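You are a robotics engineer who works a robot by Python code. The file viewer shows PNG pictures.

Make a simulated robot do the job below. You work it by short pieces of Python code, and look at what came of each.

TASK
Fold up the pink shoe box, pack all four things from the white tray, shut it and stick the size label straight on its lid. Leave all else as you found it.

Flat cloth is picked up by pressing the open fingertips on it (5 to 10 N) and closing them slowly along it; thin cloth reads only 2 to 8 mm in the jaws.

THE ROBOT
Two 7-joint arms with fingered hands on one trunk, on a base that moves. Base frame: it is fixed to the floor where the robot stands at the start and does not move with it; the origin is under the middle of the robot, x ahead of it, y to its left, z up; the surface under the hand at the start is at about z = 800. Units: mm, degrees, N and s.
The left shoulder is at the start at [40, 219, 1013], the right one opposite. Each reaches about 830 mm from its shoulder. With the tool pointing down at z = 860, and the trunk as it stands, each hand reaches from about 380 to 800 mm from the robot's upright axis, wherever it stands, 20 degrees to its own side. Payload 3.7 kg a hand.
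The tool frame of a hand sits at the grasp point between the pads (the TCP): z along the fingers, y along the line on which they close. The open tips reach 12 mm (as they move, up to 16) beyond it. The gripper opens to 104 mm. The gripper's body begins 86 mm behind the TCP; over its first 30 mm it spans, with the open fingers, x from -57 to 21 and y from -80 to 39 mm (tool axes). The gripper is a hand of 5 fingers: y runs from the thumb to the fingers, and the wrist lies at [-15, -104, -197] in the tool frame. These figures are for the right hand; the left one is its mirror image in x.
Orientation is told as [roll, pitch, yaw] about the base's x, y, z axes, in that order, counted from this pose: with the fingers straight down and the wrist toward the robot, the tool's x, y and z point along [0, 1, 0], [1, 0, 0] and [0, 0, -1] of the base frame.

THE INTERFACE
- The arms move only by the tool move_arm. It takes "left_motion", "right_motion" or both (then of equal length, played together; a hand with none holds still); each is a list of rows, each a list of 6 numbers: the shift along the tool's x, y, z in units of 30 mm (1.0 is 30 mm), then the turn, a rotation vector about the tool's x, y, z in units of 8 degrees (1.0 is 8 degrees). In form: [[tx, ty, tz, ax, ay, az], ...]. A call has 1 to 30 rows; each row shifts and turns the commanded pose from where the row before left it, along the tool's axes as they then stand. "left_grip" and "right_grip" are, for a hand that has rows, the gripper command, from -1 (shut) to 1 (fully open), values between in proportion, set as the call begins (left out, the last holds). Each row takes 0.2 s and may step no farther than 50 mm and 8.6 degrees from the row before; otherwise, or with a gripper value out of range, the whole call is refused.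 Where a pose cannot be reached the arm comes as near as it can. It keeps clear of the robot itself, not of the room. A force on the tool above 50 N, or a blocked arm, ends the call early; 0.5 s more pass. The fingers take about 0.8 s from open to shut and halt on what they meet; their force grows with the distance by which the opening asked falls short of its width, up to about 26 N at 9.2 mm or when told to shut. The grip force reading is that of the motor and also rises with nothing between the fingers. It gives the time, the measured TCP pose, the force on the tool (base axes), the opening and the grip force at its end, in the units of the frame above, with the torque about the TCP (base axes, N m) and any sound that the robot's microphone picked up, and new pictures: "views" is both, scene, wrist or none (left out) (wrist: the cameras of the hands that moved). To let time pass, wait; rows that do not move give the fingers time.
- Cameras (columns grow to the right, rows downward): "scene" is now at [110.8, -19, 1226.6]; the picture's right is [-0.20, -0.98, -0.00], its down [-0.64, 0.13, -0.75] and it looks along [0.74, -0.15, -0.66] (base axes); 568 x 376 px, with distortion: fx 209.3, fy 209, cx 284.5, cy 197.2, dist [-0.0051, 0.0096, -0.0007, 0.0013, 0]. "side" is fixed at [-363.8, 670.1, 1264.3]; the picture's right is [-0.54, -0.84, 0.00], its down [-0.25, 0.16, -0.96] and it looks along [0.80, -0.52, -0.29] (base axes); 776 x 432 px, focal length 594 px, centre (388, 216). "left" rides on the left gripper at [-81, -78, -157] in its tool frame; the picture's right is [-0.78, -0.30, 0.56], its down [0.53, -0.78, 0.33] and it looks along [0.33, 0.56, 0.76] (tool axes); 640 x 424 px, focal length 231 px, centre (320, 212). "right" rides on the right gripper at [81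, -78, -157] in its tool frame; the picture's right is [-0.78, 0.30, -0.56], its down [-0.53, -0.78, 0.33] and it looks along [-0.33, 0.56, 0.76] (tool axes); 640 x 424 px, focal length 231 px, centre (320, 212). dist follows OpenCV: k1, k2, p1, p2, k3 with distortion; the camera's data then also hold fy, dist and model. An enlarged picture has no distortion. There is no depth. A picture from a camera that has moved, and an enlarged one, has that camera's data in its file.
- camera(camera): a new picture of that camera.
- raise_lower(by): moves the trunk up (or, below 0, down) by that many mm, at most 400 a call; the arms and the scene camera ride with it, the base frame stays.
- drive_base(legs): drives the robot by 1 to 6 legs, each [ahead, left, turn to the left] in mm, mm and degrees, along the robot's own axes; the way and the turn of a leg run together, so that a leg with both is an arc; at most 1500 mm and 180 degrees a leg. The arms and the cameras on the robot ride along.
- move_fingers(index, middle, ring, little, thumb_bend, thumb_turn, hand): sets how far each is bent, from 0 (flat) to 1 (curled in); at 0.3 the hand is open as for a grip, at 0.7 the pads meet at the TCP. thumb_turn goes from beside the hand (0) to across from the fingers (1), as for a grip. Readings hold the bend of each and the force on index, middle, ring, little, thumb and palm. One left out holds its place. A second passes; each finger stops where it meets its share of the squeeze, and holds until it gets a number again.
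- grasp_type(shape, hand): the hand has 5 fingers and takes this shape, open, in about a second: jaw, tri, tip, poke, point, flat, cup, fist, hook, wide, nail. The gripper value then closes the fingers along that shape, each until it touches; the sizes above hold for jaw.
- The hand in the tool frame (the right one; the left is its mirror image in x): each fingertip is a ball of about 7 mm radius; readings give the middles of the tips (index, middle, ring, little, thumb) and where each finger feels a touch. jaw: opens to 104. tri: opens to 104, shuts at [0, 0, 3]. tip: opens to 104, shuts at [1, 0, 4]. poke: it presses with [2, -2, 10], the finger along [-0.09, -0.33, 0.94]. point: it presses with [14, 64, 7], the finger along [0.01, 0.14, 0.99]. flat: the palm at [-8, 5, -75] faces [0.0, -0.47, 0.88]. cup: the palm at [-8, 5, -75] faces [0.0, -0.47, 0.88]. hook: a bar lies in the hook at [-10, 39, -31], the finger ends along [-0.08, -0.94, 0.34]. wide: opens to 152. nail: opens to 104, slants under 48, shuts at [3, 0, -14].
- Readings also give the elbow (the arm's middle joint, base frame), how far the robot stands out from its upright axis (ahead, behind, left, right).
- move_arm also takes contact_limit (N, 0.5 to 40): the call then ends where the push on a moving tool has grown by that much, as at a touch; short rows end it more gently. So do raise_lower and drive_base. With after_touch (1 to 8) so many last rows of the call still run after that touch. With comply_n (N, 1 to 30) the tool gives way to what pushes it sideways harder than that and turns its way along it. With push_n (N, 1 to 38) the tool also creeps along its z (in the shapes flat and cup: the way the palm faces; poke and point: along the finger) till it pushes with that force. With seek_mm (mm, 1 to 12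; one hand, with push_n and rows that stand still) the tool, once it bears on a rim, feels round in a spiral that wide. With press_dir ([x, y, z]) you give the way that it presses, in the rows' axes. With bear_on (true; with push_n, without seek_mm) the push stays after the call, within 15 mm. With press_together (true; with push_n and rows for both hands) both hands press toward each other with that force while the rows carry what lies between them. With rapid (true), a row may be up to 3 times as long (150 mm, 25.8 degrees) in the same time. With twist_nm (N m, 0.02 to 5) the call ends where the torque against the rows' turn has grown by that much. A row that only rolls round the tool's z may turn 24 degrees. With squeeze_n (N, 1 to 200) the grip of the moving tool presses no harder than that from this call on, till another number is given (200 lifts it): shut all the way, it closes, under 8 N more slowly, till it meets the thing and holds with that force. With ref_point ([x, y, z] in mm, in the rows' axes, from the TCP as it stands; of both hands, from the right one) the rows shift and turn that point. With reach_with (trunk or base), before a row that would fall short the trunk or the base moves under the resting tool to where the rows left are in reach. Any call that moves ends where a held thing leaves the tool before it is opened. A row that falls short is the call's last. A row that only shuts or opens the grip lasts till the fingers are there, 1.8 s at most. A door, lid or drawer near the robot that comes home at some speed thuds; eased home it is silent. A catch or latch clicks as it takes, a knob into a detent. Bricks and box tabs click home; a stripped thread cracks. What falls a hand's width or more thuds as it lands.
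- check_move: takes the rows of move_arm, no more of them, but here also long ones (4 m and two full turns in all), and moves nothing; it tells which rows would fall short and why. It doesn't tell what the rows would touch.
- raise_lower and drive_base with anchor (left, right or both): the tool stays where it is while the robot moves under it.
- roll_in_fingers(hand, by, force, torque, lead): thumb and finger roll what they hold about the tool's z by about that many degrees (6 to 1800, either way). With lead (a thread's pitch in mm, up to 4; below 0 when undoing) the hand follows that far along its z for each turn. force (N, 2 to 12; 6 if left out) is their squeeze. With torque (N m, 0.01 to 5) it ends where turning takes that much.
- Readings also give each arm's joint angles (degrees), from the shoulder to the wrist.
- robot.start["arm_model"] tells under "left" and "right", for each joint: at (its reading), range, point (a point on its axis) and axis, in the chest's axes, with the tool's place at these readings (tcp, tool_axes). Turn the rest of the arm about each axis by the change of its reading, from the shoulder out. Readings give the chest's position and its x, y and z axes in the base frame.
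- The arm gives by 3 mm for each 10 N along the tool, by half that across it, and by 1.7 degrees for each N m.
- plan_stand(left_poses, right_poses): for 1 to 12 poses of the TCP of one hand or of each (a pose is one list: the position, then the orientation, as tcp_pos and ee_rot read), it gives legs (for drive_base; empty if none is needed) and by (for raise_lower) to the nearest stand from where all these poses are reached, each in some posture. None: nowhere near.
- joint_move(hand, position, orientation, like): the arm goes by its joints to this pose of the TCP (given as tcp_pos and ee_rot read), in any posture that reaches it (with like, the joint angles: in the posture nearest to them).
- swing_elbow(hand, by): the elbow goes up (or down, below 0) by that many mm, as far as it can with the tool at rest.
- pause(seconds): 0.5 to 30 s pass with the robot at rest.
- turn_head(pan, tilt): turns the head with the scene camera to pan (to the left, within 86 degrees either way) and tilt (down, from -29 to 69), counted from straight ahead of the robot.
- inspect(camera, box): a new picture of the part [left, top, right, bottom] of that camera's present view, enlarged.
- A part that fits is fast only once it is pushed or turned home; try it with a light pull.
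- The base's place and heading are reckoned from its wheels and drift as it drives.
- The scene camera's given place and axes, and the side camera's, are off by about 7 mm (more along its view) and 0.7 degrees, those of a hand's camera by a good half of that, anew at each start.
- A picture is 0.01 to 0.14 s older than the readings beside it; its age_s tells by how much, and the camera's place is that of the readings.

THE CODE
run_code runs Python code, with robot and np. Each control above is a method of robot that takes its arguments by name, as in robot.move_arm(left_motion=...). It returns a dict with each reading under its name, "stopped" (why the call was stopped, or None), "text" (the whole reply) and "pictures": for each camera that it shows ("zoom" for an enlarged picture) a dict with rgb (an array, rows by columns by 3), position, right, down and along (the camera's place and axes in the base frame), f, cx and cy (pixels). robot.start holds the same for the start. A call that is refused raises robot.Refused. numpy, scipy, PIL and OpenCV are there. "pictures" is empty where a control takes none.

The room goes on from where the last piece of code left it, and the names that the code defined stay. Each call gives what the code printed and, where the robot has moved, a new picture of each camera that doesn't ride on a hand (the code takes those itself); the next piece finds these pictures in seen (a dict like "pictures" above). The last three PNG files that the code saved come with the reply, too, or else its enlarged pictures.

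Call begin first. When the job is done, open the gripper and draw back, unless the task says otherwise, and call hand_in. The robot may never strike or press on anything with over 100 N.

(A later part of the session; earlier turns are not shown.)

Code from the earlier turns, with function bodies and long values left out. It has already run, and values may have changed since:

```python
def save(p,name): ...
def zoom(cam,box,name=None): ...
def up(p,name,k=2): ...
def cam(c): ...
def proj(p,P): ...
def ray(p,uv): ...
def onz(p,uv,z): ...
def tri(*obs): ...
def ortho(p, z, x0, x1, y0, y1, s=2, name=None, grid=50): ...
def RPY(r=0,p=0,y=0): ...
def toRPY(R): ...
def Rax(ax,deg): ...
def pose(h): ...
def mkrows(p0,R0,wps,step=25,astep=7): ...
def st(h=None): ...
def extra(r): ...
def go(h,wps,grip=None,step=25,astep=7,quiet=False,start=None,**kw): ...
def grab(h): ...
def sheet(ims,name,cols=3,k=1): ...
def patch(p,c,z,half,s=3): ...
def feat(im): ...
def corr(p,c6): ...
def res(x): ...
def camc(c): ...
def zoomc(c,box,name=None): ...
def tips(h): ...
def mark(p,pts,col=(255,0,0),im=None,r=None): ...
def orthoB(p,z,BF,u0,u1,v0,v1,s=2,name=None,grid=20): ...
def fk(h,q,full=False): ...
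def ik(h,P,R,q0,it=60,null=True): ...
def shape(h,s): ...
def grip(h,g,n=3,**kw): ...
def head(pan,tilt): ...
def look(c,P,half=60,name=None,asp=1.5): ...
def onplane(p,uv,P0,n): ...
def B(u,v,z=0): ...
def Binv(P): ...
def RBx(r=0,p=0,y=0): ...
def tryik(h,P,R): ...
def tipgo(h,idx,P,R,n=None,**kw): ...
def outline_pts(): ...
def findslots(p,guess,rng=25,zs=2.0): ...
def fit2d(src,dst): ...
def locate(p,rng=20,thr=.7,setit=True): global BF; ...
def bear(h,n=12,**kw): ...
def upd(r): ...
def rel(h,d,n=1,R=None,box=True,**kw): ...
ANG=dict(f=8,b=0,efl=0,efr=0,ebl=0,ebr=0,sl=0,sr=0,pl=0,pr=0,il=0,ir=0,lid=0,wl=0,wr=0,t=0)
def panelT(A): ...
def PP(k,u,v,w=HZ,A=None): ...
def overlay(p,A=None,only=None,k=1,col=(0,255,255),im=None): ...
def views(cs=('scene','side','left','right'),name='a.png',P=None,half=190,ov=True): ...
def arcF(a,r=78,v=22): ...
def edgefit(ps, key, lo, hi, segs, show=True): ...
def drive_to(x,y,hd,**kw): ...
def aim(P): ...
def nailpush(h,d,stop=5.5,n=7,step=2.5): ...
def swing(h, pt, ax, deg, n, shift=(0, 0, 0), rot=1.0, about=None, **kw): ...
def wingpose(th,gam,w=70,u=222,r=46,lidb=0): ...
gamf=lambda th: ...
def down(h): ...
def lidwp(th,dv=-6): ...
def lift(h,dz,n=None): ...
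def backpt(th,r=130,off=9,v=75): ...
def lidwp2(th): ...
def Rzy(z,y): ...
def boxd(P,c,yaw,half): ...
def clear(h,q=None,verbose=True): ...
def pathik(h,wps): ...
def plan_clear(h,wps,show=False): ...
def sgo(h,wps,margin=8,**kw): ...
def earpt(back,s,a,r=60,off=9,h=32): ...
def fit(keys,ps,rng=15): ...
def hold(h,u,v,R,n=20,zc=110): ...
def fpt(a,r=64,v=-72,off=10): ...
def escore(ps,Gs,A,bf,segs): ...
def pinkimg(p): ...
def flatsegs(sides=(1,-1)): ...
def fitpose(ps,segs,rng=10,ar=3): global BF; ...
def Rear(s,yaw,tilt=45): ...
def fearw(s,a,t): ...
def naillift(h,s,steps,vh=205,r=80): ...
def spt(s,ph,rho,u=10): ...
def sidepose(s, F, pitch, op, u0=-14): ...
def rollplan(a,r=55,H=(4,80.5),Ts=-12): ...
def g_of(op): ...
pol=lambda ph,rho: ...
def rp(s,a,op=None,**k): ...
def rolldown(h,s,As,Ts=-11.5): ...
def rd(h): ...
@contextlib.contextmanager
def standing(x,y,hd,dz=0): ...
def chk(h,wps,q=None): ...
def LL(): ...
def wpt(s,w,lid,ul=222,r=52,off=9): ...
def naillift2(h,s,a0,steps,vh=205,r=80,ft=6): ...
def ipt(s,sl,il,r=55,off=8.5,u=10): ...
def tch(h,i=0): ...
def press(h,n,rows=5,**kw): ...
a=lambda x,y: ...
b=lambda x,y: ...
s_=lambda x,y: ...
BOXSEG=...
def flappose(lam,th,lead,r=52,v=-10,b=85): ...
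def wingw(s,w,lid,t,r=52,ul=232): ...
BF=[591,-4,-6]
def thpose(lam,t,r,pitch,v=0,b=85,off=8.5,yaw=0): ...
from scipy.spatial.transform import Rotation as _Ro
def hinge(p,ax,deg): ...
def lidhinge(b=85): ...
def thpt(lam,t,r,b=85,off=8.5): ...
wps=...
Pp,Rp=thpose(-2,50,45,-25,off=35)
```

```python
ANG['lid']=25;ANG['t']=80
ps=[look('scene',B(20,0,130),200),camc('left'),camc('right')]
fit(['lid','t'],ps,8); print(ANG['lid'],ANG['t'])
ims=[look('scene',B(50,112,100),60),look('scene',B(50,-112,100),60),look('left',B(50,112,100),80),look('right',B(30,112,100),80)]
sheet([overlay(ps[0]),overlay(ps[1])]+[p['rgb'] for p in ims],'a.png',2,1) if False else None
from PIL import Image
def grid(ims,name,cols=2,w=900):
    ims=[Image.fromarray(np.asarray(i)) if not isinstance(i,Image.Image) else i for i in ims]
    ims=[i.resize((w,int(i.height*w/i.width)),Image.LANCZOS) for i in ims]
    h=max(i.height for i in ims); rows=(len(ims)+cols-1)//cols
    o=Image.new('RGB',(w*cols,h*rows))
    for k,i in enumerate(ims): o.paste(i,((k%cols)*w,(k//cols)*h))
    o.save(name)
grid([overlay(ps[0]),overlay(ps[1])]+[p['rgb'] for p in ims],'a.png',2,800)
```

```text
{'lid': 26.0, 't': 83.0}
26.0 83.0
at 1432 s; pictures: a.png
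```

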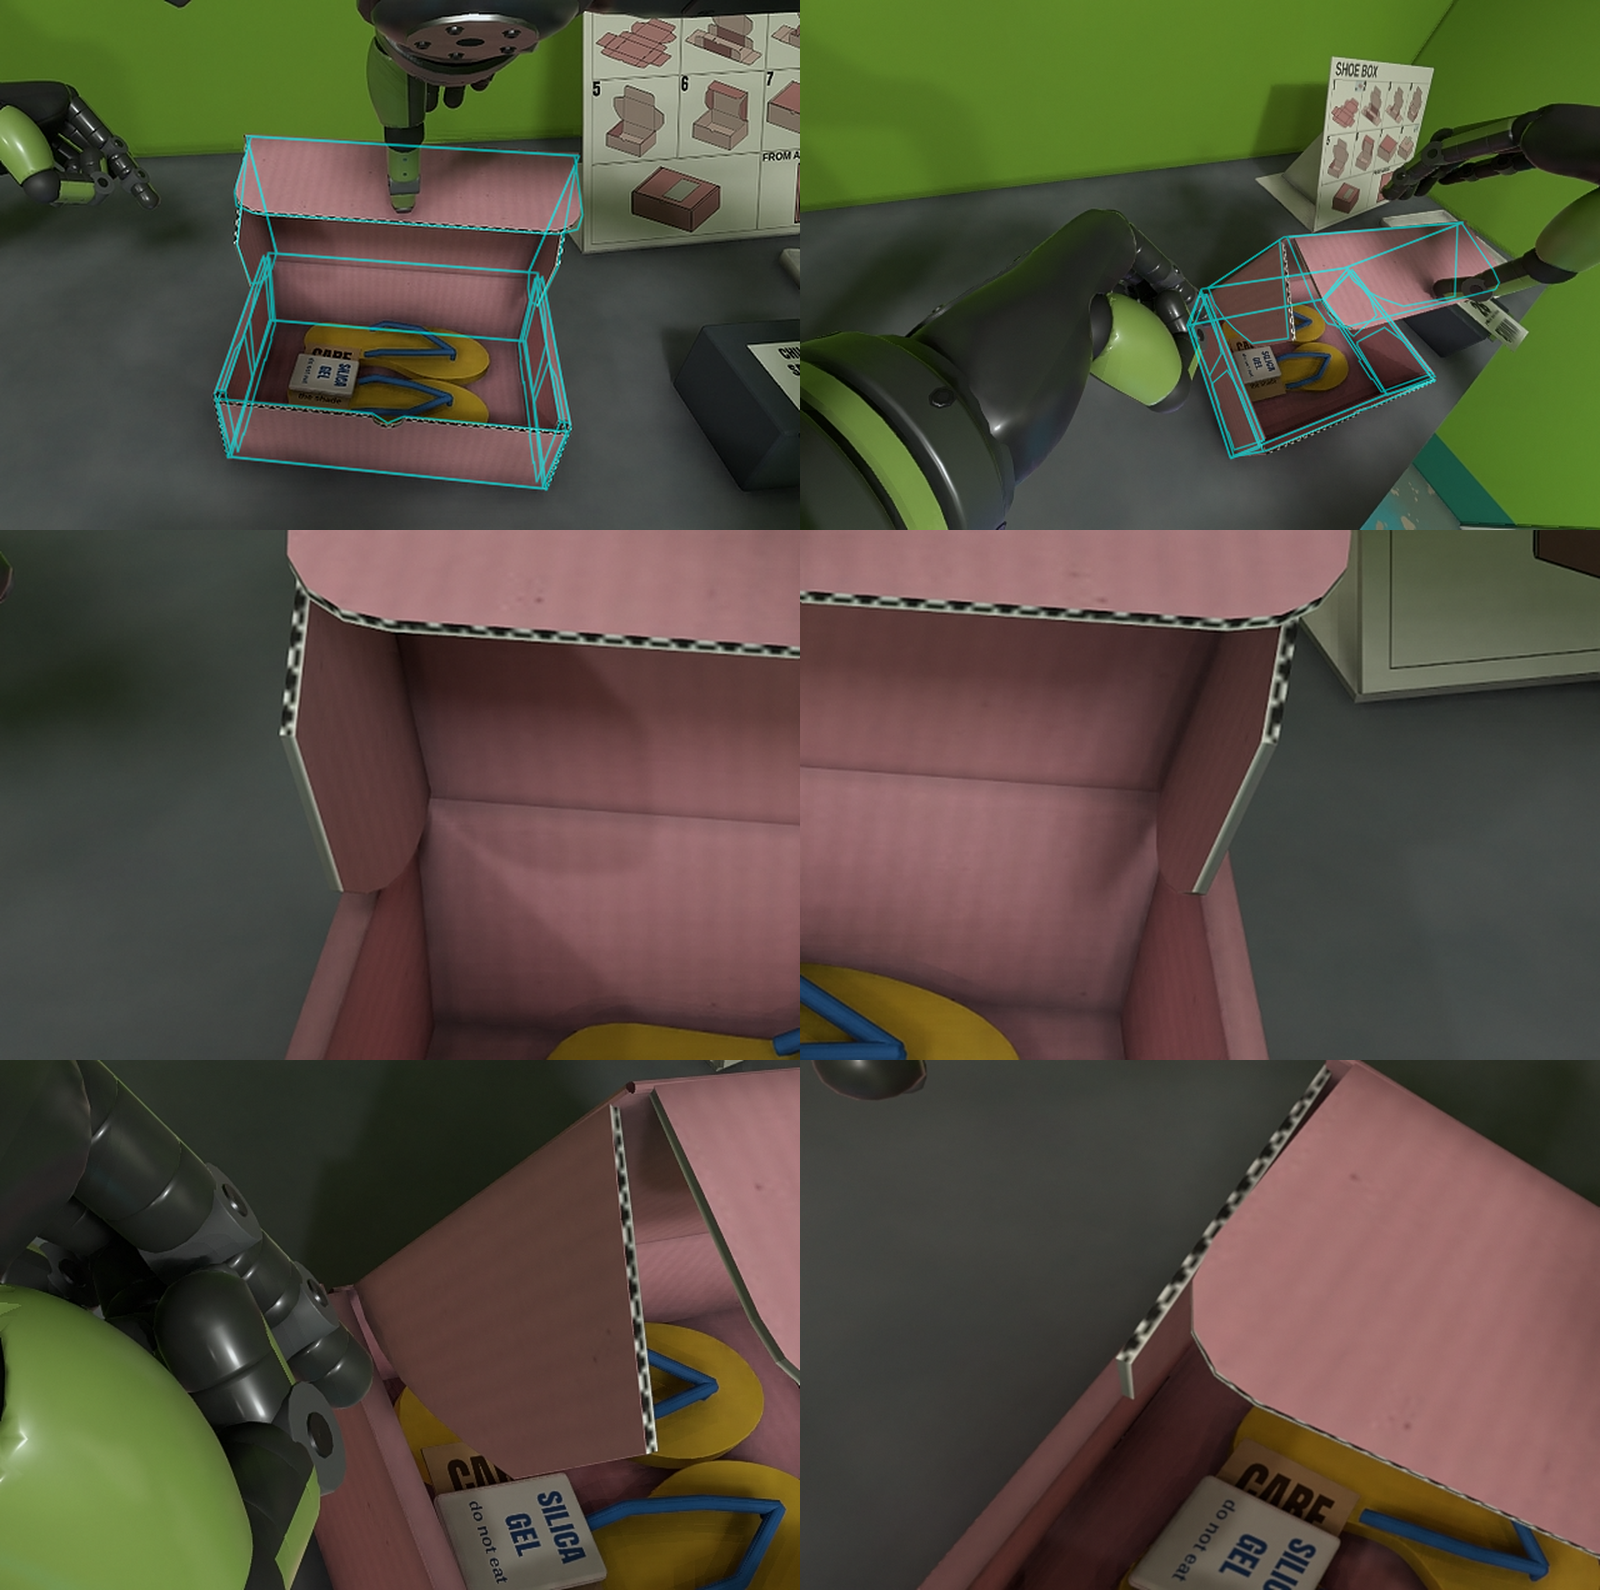

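```python
for l,t,r_,p in [(19,66,40,-19),(21,60,22,-20),(28,60,22,-18),(35,60,22,-16),(42,61,22,-14)]:
    go('right',[thpose(l,t,r_,p,off=10)],quiet=True,step=8); print(l,end=' '); rd('right')
ANG['lid']=45;ANG['t']=64
ps=[look('scene',B(20,0,130),200),camc('left'),camc('right')]
fit(['lid','t'],ps,8)
ims=[look('scene',B(30,112,100),60),look('scene',B(30,-112,100),60),look('left',B(30,112,100),80),look('right',B(0,112,100),80)]
grid([overlay(ps[0]),overlay(ps[1])]+[p['rgb'] for p in ims],'a.png',2,800)
```

```text
19 70.7 [ 78.4  -8.2 266.6] [ -2.5   2.1 238.9] [-0.9, -0.1, 2.3] [0.0, 0.1, 0.1, 0.0, 1.8, 0.0]
21 69.8 [ 91.8 -11.7 265.3] [ 11.5   0.6 236.1] [-0.2, -0.3, 1.5] [0.0, 0.1, 0.1, 0.1, 1.9, 0.1]
28 70.0 [ 73.7 -11.6 252.3] [ -6.5  -0.9 225.3] [-0.5, 0.2, 2.1] [0.0, 0.0, 0.0, 0.0, 1.4, 0.1]
35 70.1 [ 57.  -11.  237.2] [-25.2  -0.5 213.5] [0.1, -0.5, 1.5] [0.1, 0.0, 0.0, 0.0, 2.0, 0.1]
42 67.3 [ 44.   -9.6 220.2] [-38.5   0.4 199.2] [0.5, -0.6, 1.5] [0.0, 0.0, 0.1, 0.0, 2.0, 0.0]
{'lid': 37.0, 't': 71.0}
at 1437 s; pictures: scene, side, a.png
```

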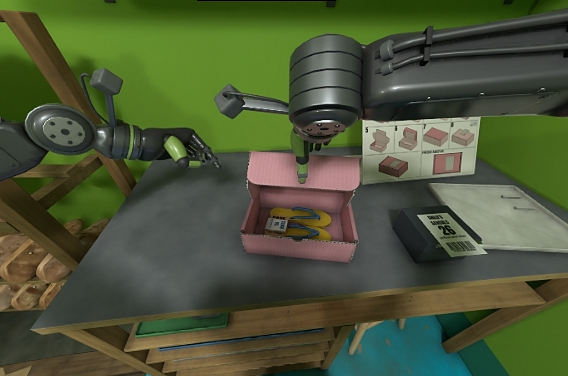

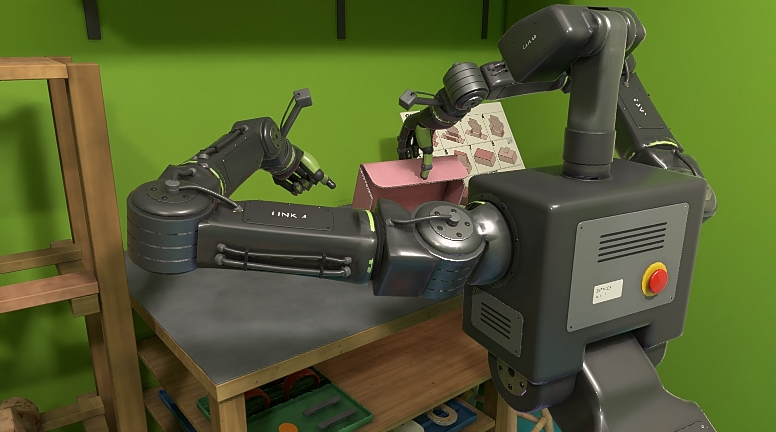

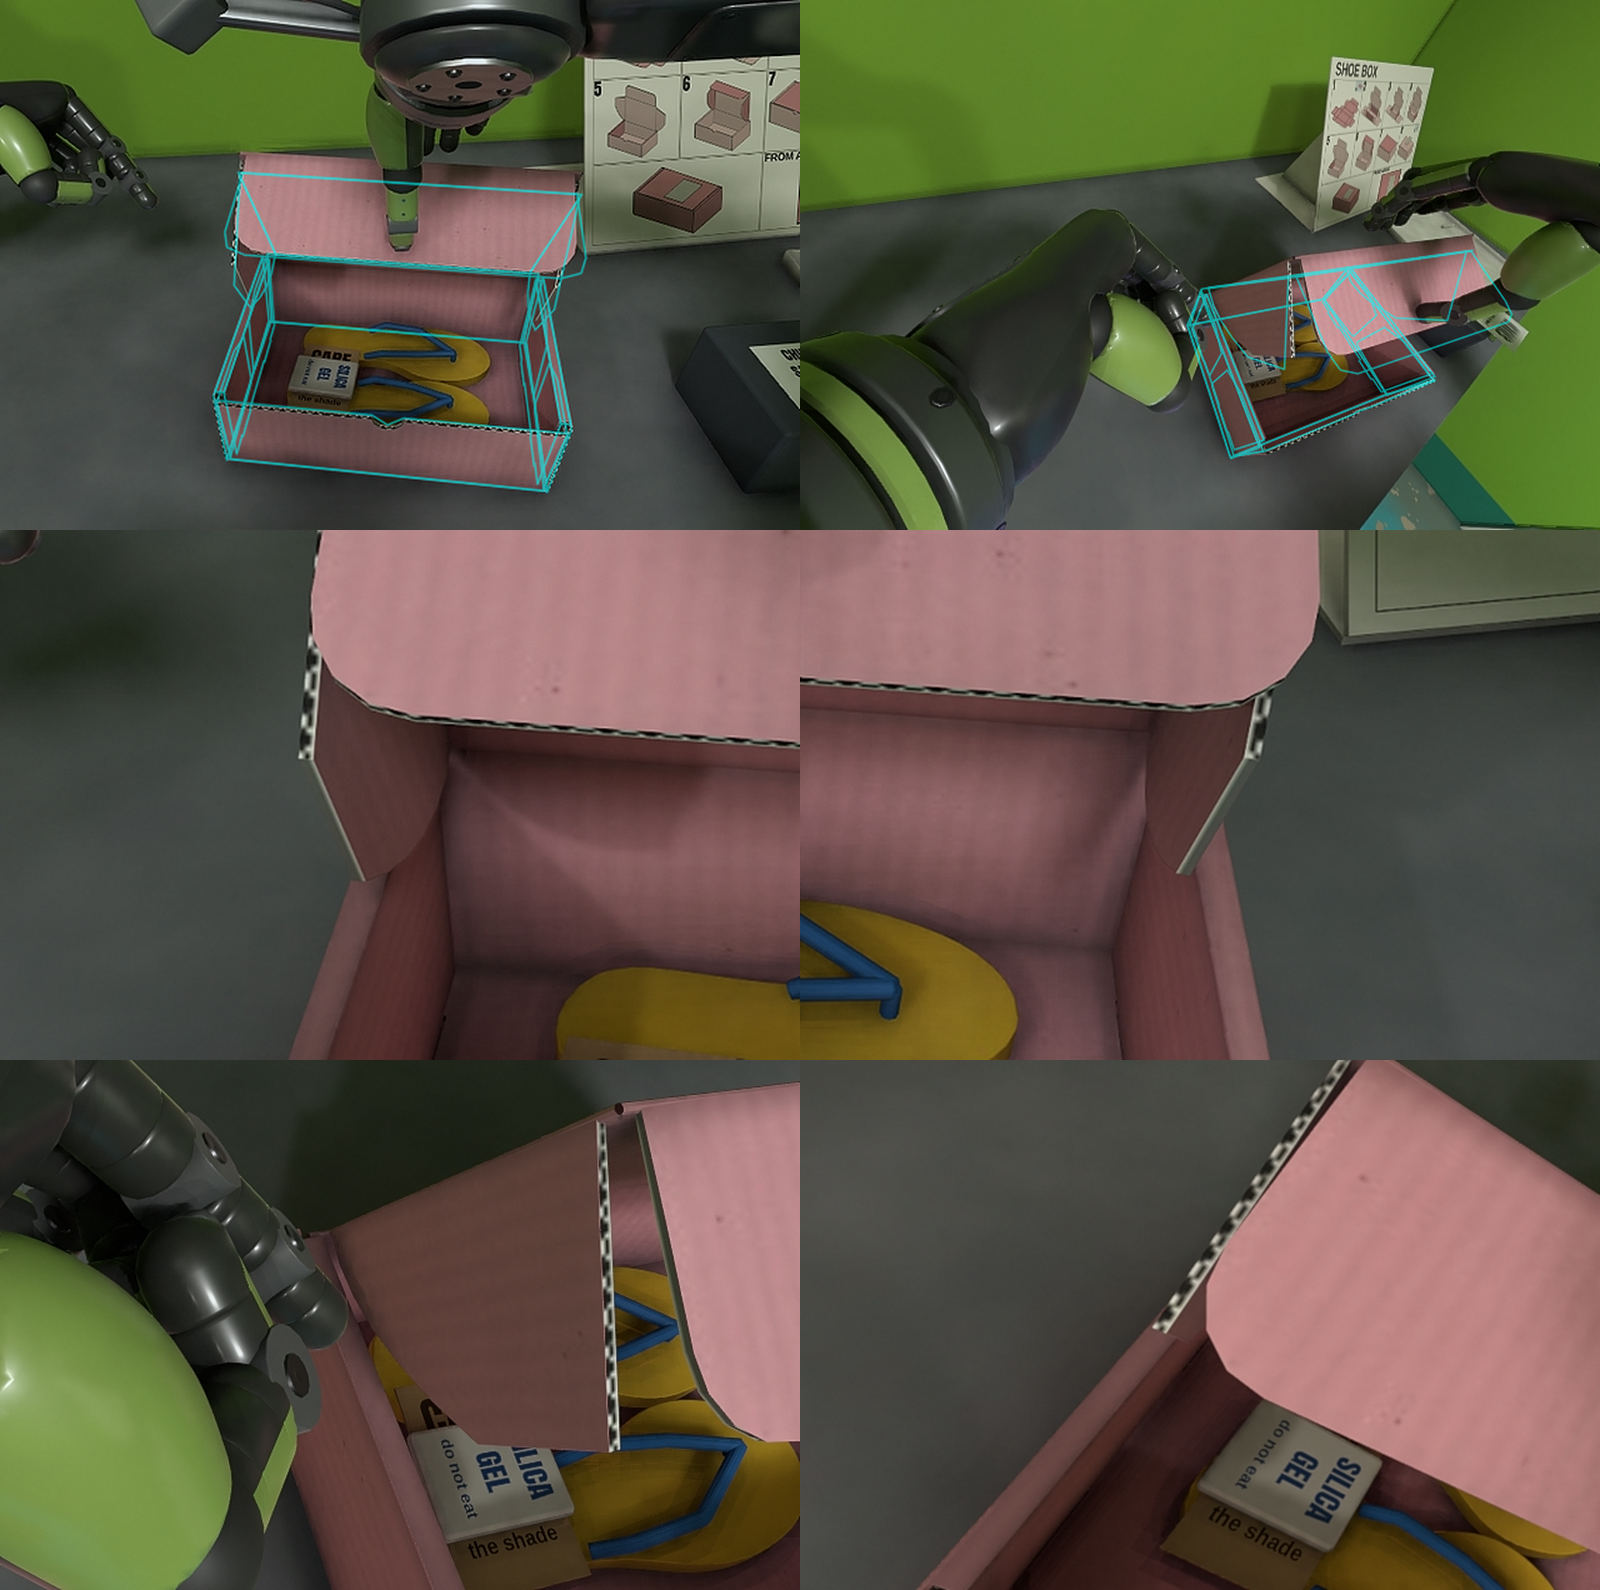

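```python
go('right',[thpose(l,t,57,p,off=9) for l,t,p in [(20,80,-18),(12,68,-22),(6,56,-24)]]+[thpose(4,52,57,-25,off=35)],quiet=True,step=12); rd('right')
ANG['lid']=10;ANG['t']=54
ps=[look('scene',B(20,0,130),200),camc('left'),camc('right')]
fit(['lid','t'],ps,10)
grid([overlay(p) for p in ps],'a.png',2,800)
```

```text
R [ 679.9  -23.7 1111.9] [ -0.5 -24.8  -6.2] F [-0.6  0.3 -0.6] op 70.8 ff [0.  0.  0.1 0.  0.  0. ] J [132  15 -98  90  70 -78  79]
   err [1.1 1.6 3.8] 0.5
70.8 [124.6 -12.3 326.2] [ 46.6  -2.5 290.1] [-0.6, 0.3, -0.6] [0.0, 0.0, 0.1, 0.0, 0.0, 0.0]
{'lid': 15.0, 't': 63.0}
at 1441 s; pictures: scene, side, a.png
```

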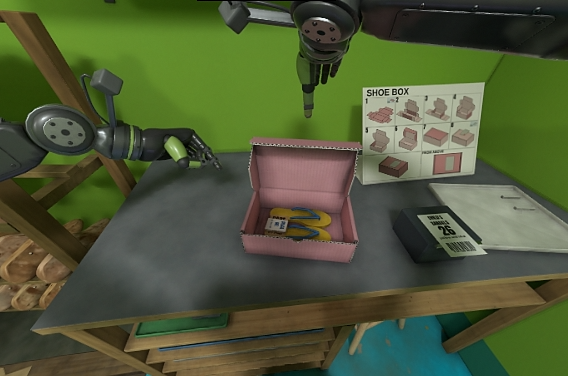

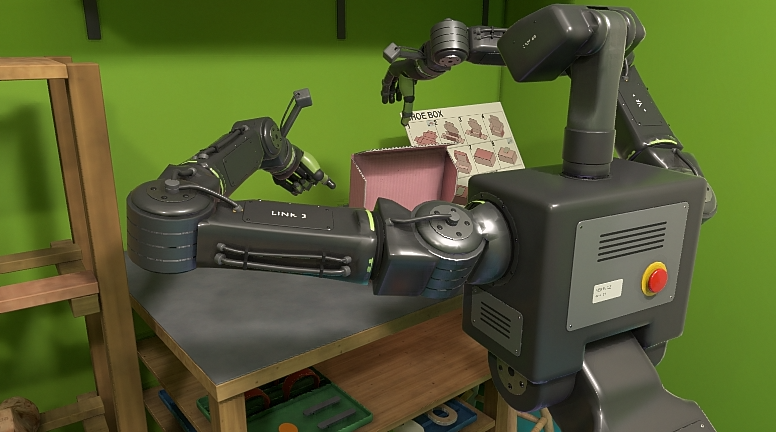

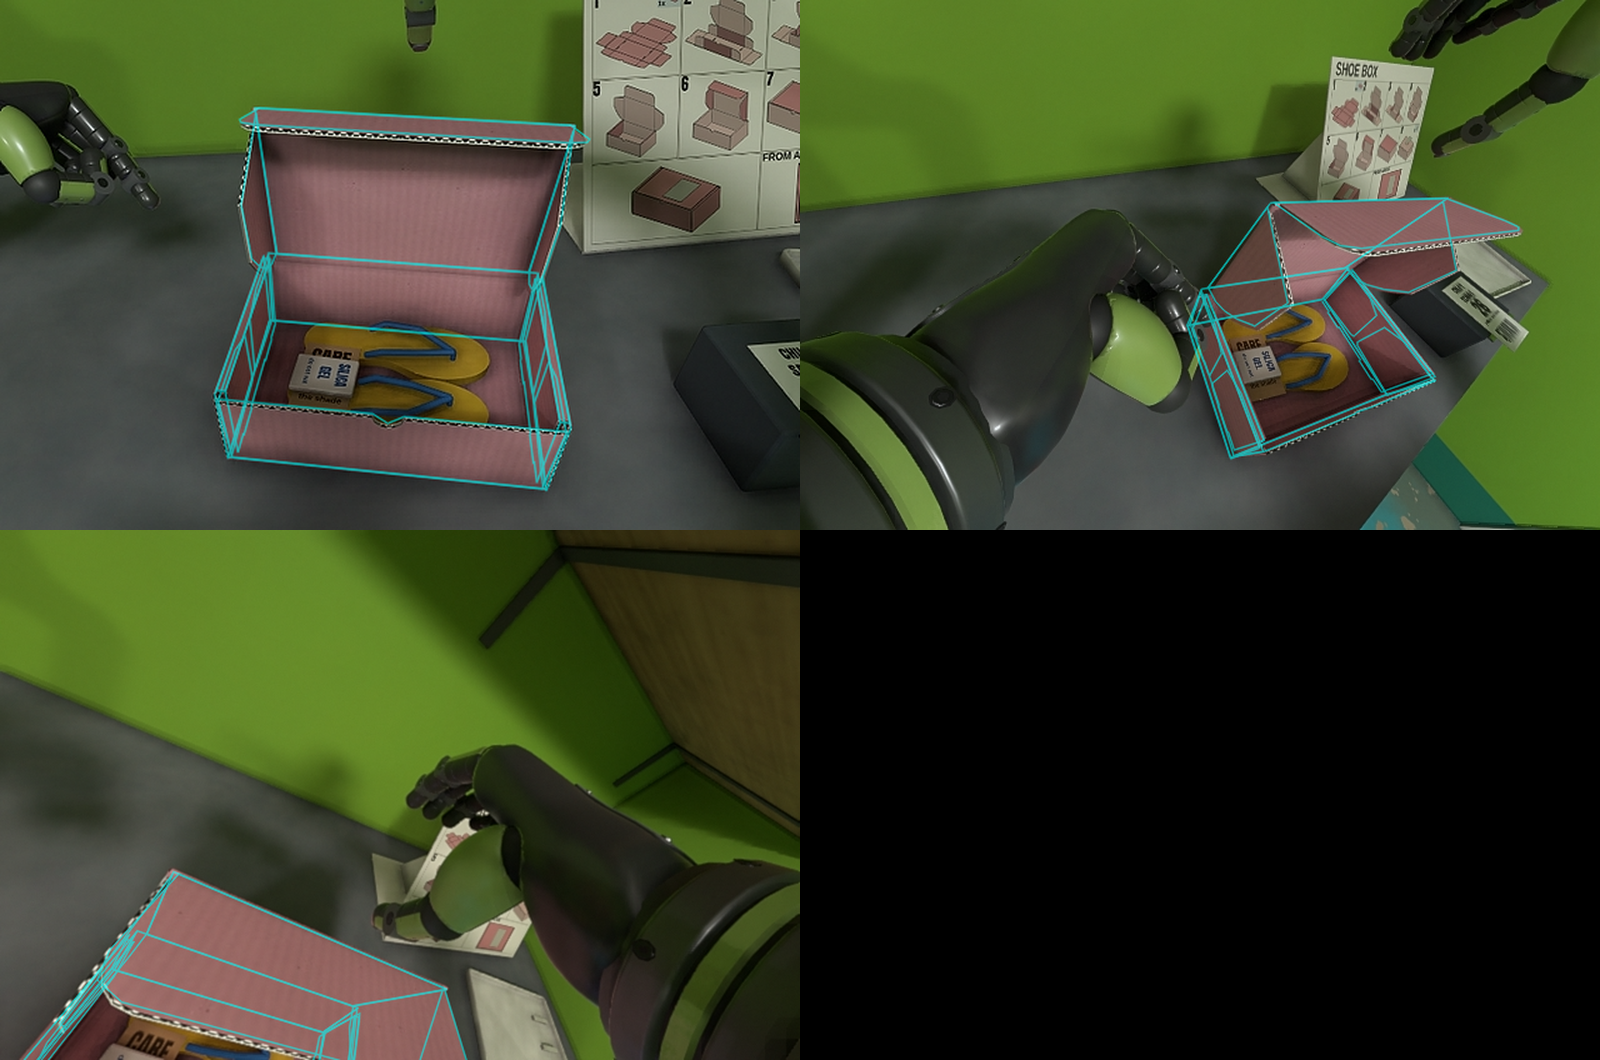

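```python
go('right',[thpose(10,63,16,-23,off=28)],quiet=True); rd('right')
for l,t,r_,p in [(10,63,16,-23),(16,67,16,-22),(23,70,16,-20),(30,72,16,-18),(36,72,16,-16),(42,72,16,-14)]:
    go('right',[thpose(l,t,r_,p,off=8.5)],quiet=True,step=8); print(l,end=' '); rd('right')
ANG['lid']=45;ANG['t']=74
ps=[look('scene',B(20,0,130),200),camc('left'),camc('right')]
fit(['lid','t'],ps,8)
ims=[look('scene',B(30,112,100),60),look('scene',B(30,-112,100),60),look('left',B(30,112,100),80),look('right',B(0,112,100),80)]
grid([overlay(ps[0]),overlay(ps[1])]+[p['rgb'] for p in ims],'a.png',2,800)
```

```text
70.8 [132.1  -9.4 296.9] [ 53.3   0.9 262.6] [0.0, -0.1, -0.1] [0.0, 0.0, 0.1, 0.0, 0.1, 0.0]
10 70.2 [123.8 -11.1 279.2] [ 45.2  -0.4 246.3] [-0.1, -0.1, 3.3] [0.0, 0.0, 0.0, 0.0, 2.3, 0.0]
16 69.8 [108.  -11.1 271.3] [ 28.8  -0.7 240.1] [0.0, -1.0, 4.3] [0.0, 0.1, 0.0, 0.0, 3.7, 0.1]
23 68.5 [ 91.5  -9.7 259.3] [ 10.7  -0.4 230.3] [-1.5, -1.0, 5.1] [0.1, 0.0, 0.0, 0.0, 6.0, 0.0]
30 69.5 [ 72.3 -11.5 243.1] [ -9.1  -1.1 217.1] [-1.8, -2.5, 5.3] [0.0, 0.0, 0.0, 0.0, 5.5, 0.0]
36 72.3 [ 60.   -9.8 231.2] [-22.4   0.4 206.9] [-1.8, -1.8, 5.6] [0.0, 0.0, 0.0, 0.0, 4.8, 0.1]
42 68.5 [ 47.9 -10.8 213.1] [-34.7   1.4 192.1] [-1.1, 0.1, 2.3] [0.0, 0.0, 0.0, 0.1, 3.3, 0.0]
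{'lid': 49.0, 't': 79.0}
at 1448 s; pictures: scene, side, a.png
```

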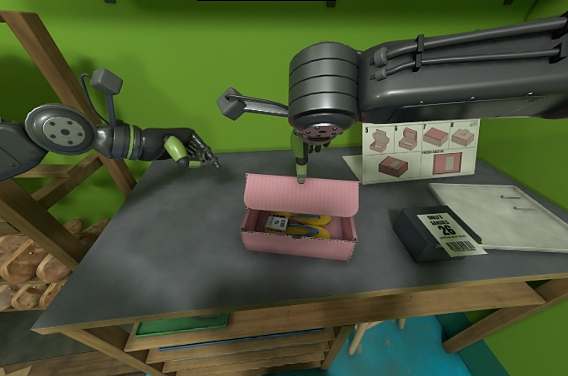

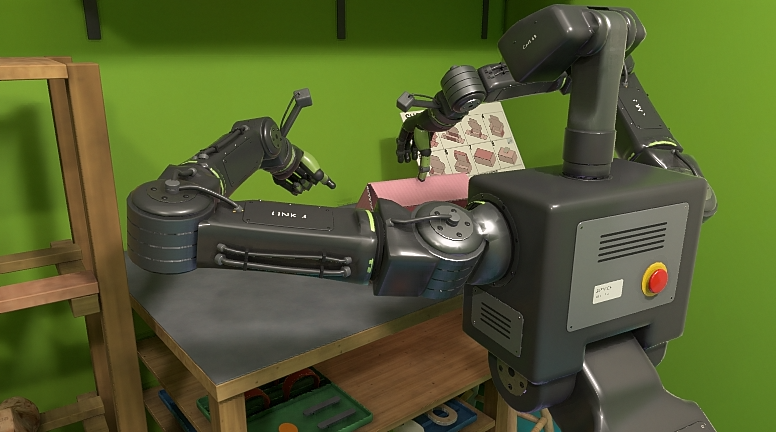

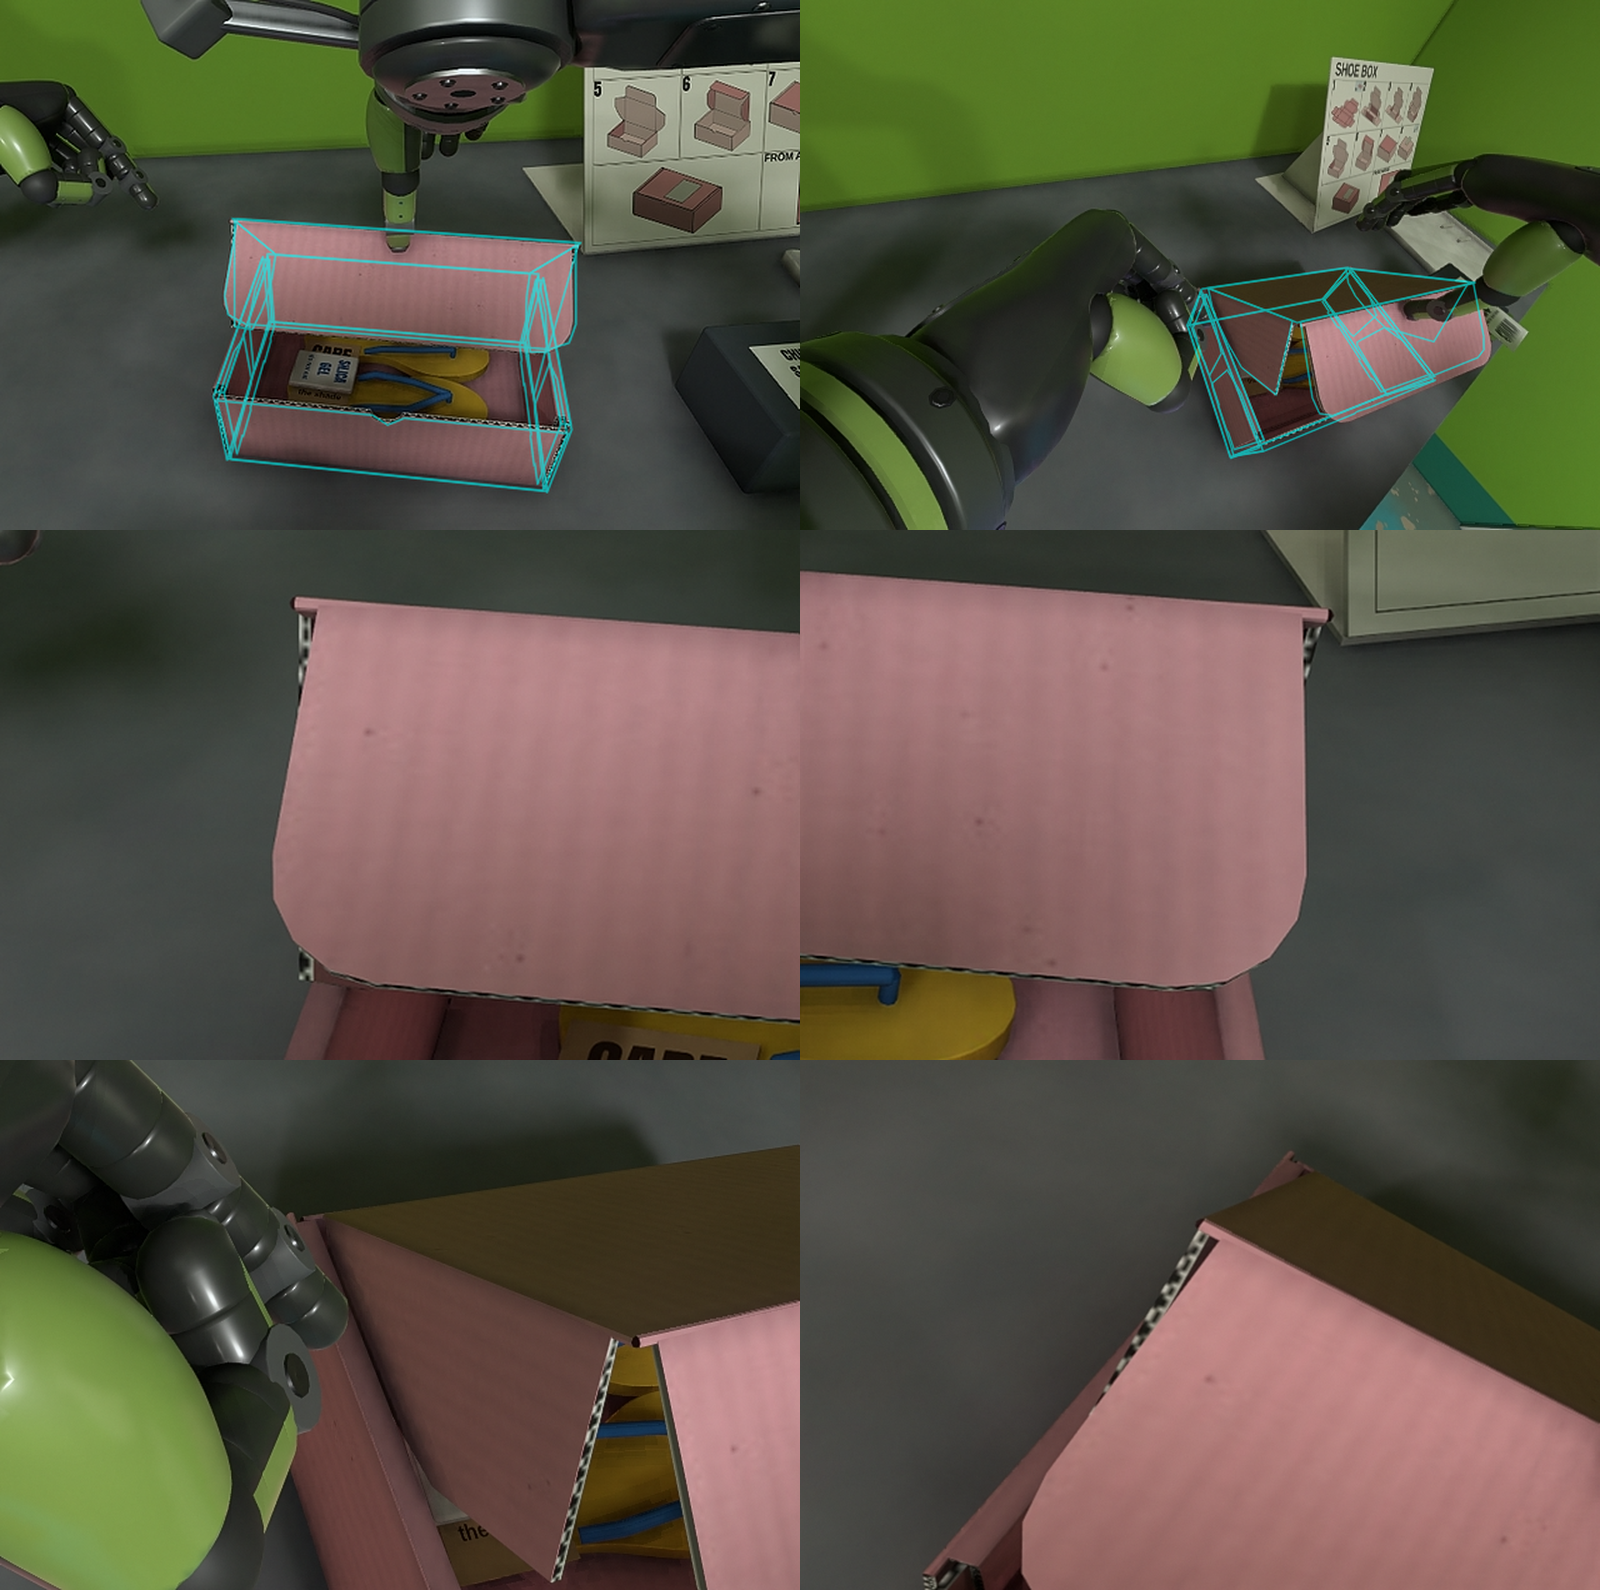

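```python
for l,t,r_,p in [(48,73,15,-13),(53,72,15,-12),(58,72,15,-11),(62,72,15,-10)]:
    go('right',[thpose(l,t,r_,p,off=8.5)],quiet=True,step=8); print(l,end=' '); rd('right')
ANG['lid']=66;ANG['t']=76
ps=[look('scene',B(0,0,100),200),camc('left'),camc('right')]
fitpose(ps,BOXSEG,6,2)
fit(['lid','t'],ps,8)
ims=[look('scene',B(-50,112,100),70),look('scene',B(-50,-112,100),70),look('left',B(-20,112,100),90)]
grid([overlay(p) for p in ps]+[p['rgb'] for p in ims],'a.png',2,800)
```

```text
48 70.0 [ 39.3 -10.  201.7] [-43.    2.2 183.6] [-0.6, 0.5, 2.2] [0.1, 0.1, 0.0, 0.1, 2.3, 0.1]
53 67.4 [ 29.8 -10.5 188.4] [-54.1   0.5 170.6] [0.6, 0.0, 1.6] [0.0, 0.0, 0.0, 0.0, 1.6, 0.0]
58 72.1 [ 22.1 -10.4 172.4] [-63.1  -0.3 156.1] [-1.1, 0.9, 2.7] [0.0, 0.1, 0.0, 0.1, 1.9, 0.0]
62 70.8 [ 18.7 -11.1 162.6] [-65.   -0.2 147.8] [0.2, 0.3, 1.8] [0.0, 0.1, 0.1, 0.0, 1.6, 0.1]
BF [603.7 -11.5  -4.9] was [595.8 -12.8  -6.4] 179 350
{'lid': 71.0, 't': 68.0}
at 1452 s; pictures: scene, side, a.png
```

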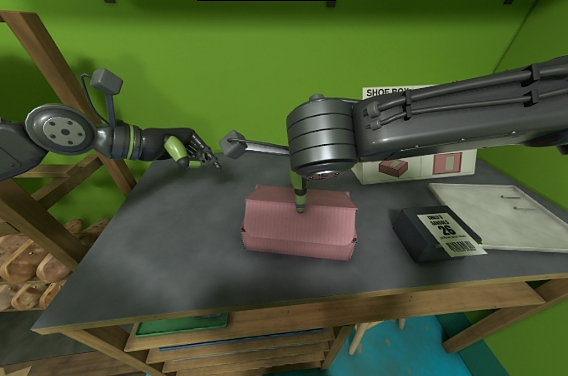

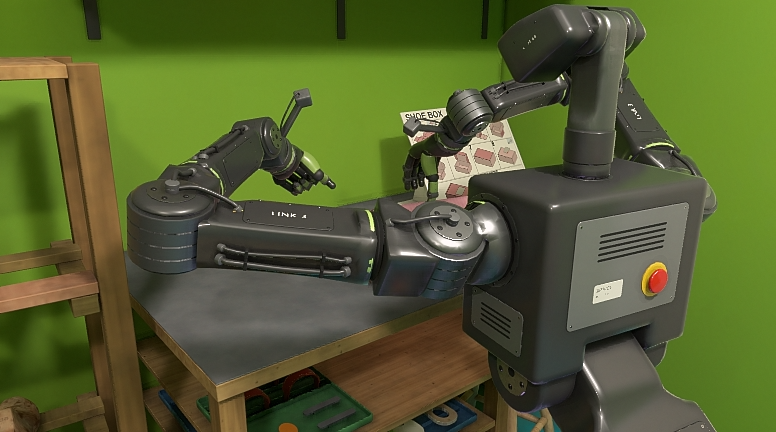

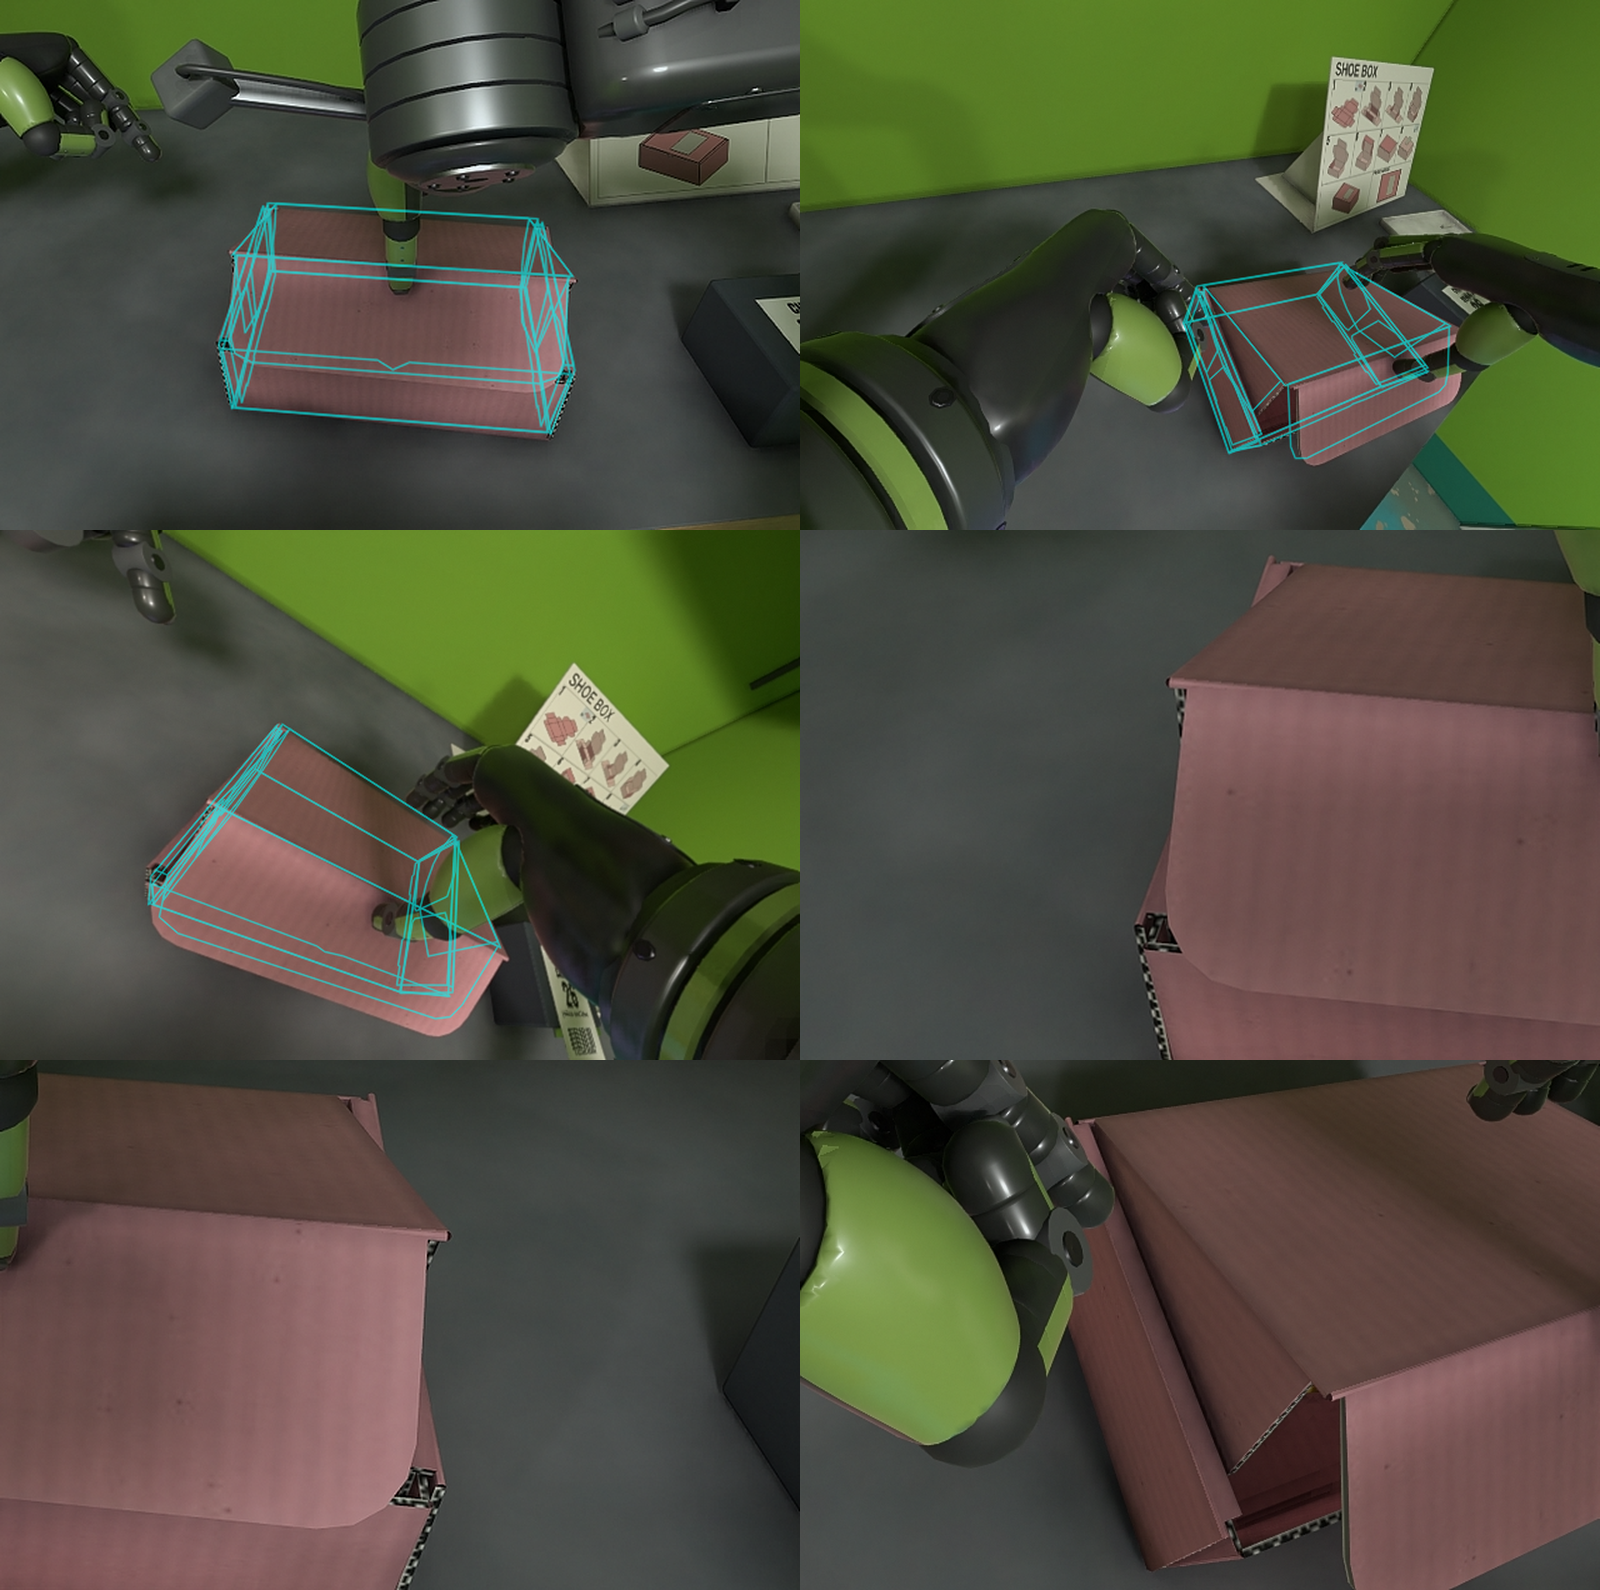

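```python
BF[:]=[598.5,-12.6,-6.4]
upd(robot.pause(seconds=2))
go('right',[thpose(l,70,15,-10,off=o) for l,o in [(56,10),(48,12),(42,16),(40,35)]],quiet=True,step=12); rd('right')
Pl,Rl=pose('left')
sgo('left',[(B(-10,185,120),Rl)])
ps=[look('scene',B(0,0,100),200),camc('left'),camc('right')]
print('left cam',Binv(np.array(ps[1]['position'])))
fitpose(ps,BOXSEG,4,1.5)
ANG['lid']=52;ANG['t']=62
fit(['lid','t'],ps,10)
grid([overlay(p) for p in ps]+[look('left',B(-40,112,100),110)['rgb']],'a.png',2,950)
```

```text
68.7 [ 46.2 -11.2 239. ] [-37.5  -0.5 224.2] [0.2, -0.5, -0.9] [0.1, 0.0, 0.1, 0.0, 0.0, 0.1]
left cam [-89.9 251.7 282.5]
BF [600.7 -12.6  -8.1] was [598.5 -12.6  -6.4] 290 405
{'lid': 51.0, 't': 58.0}
at 1458 s; pictures: scene, side, a.png
```

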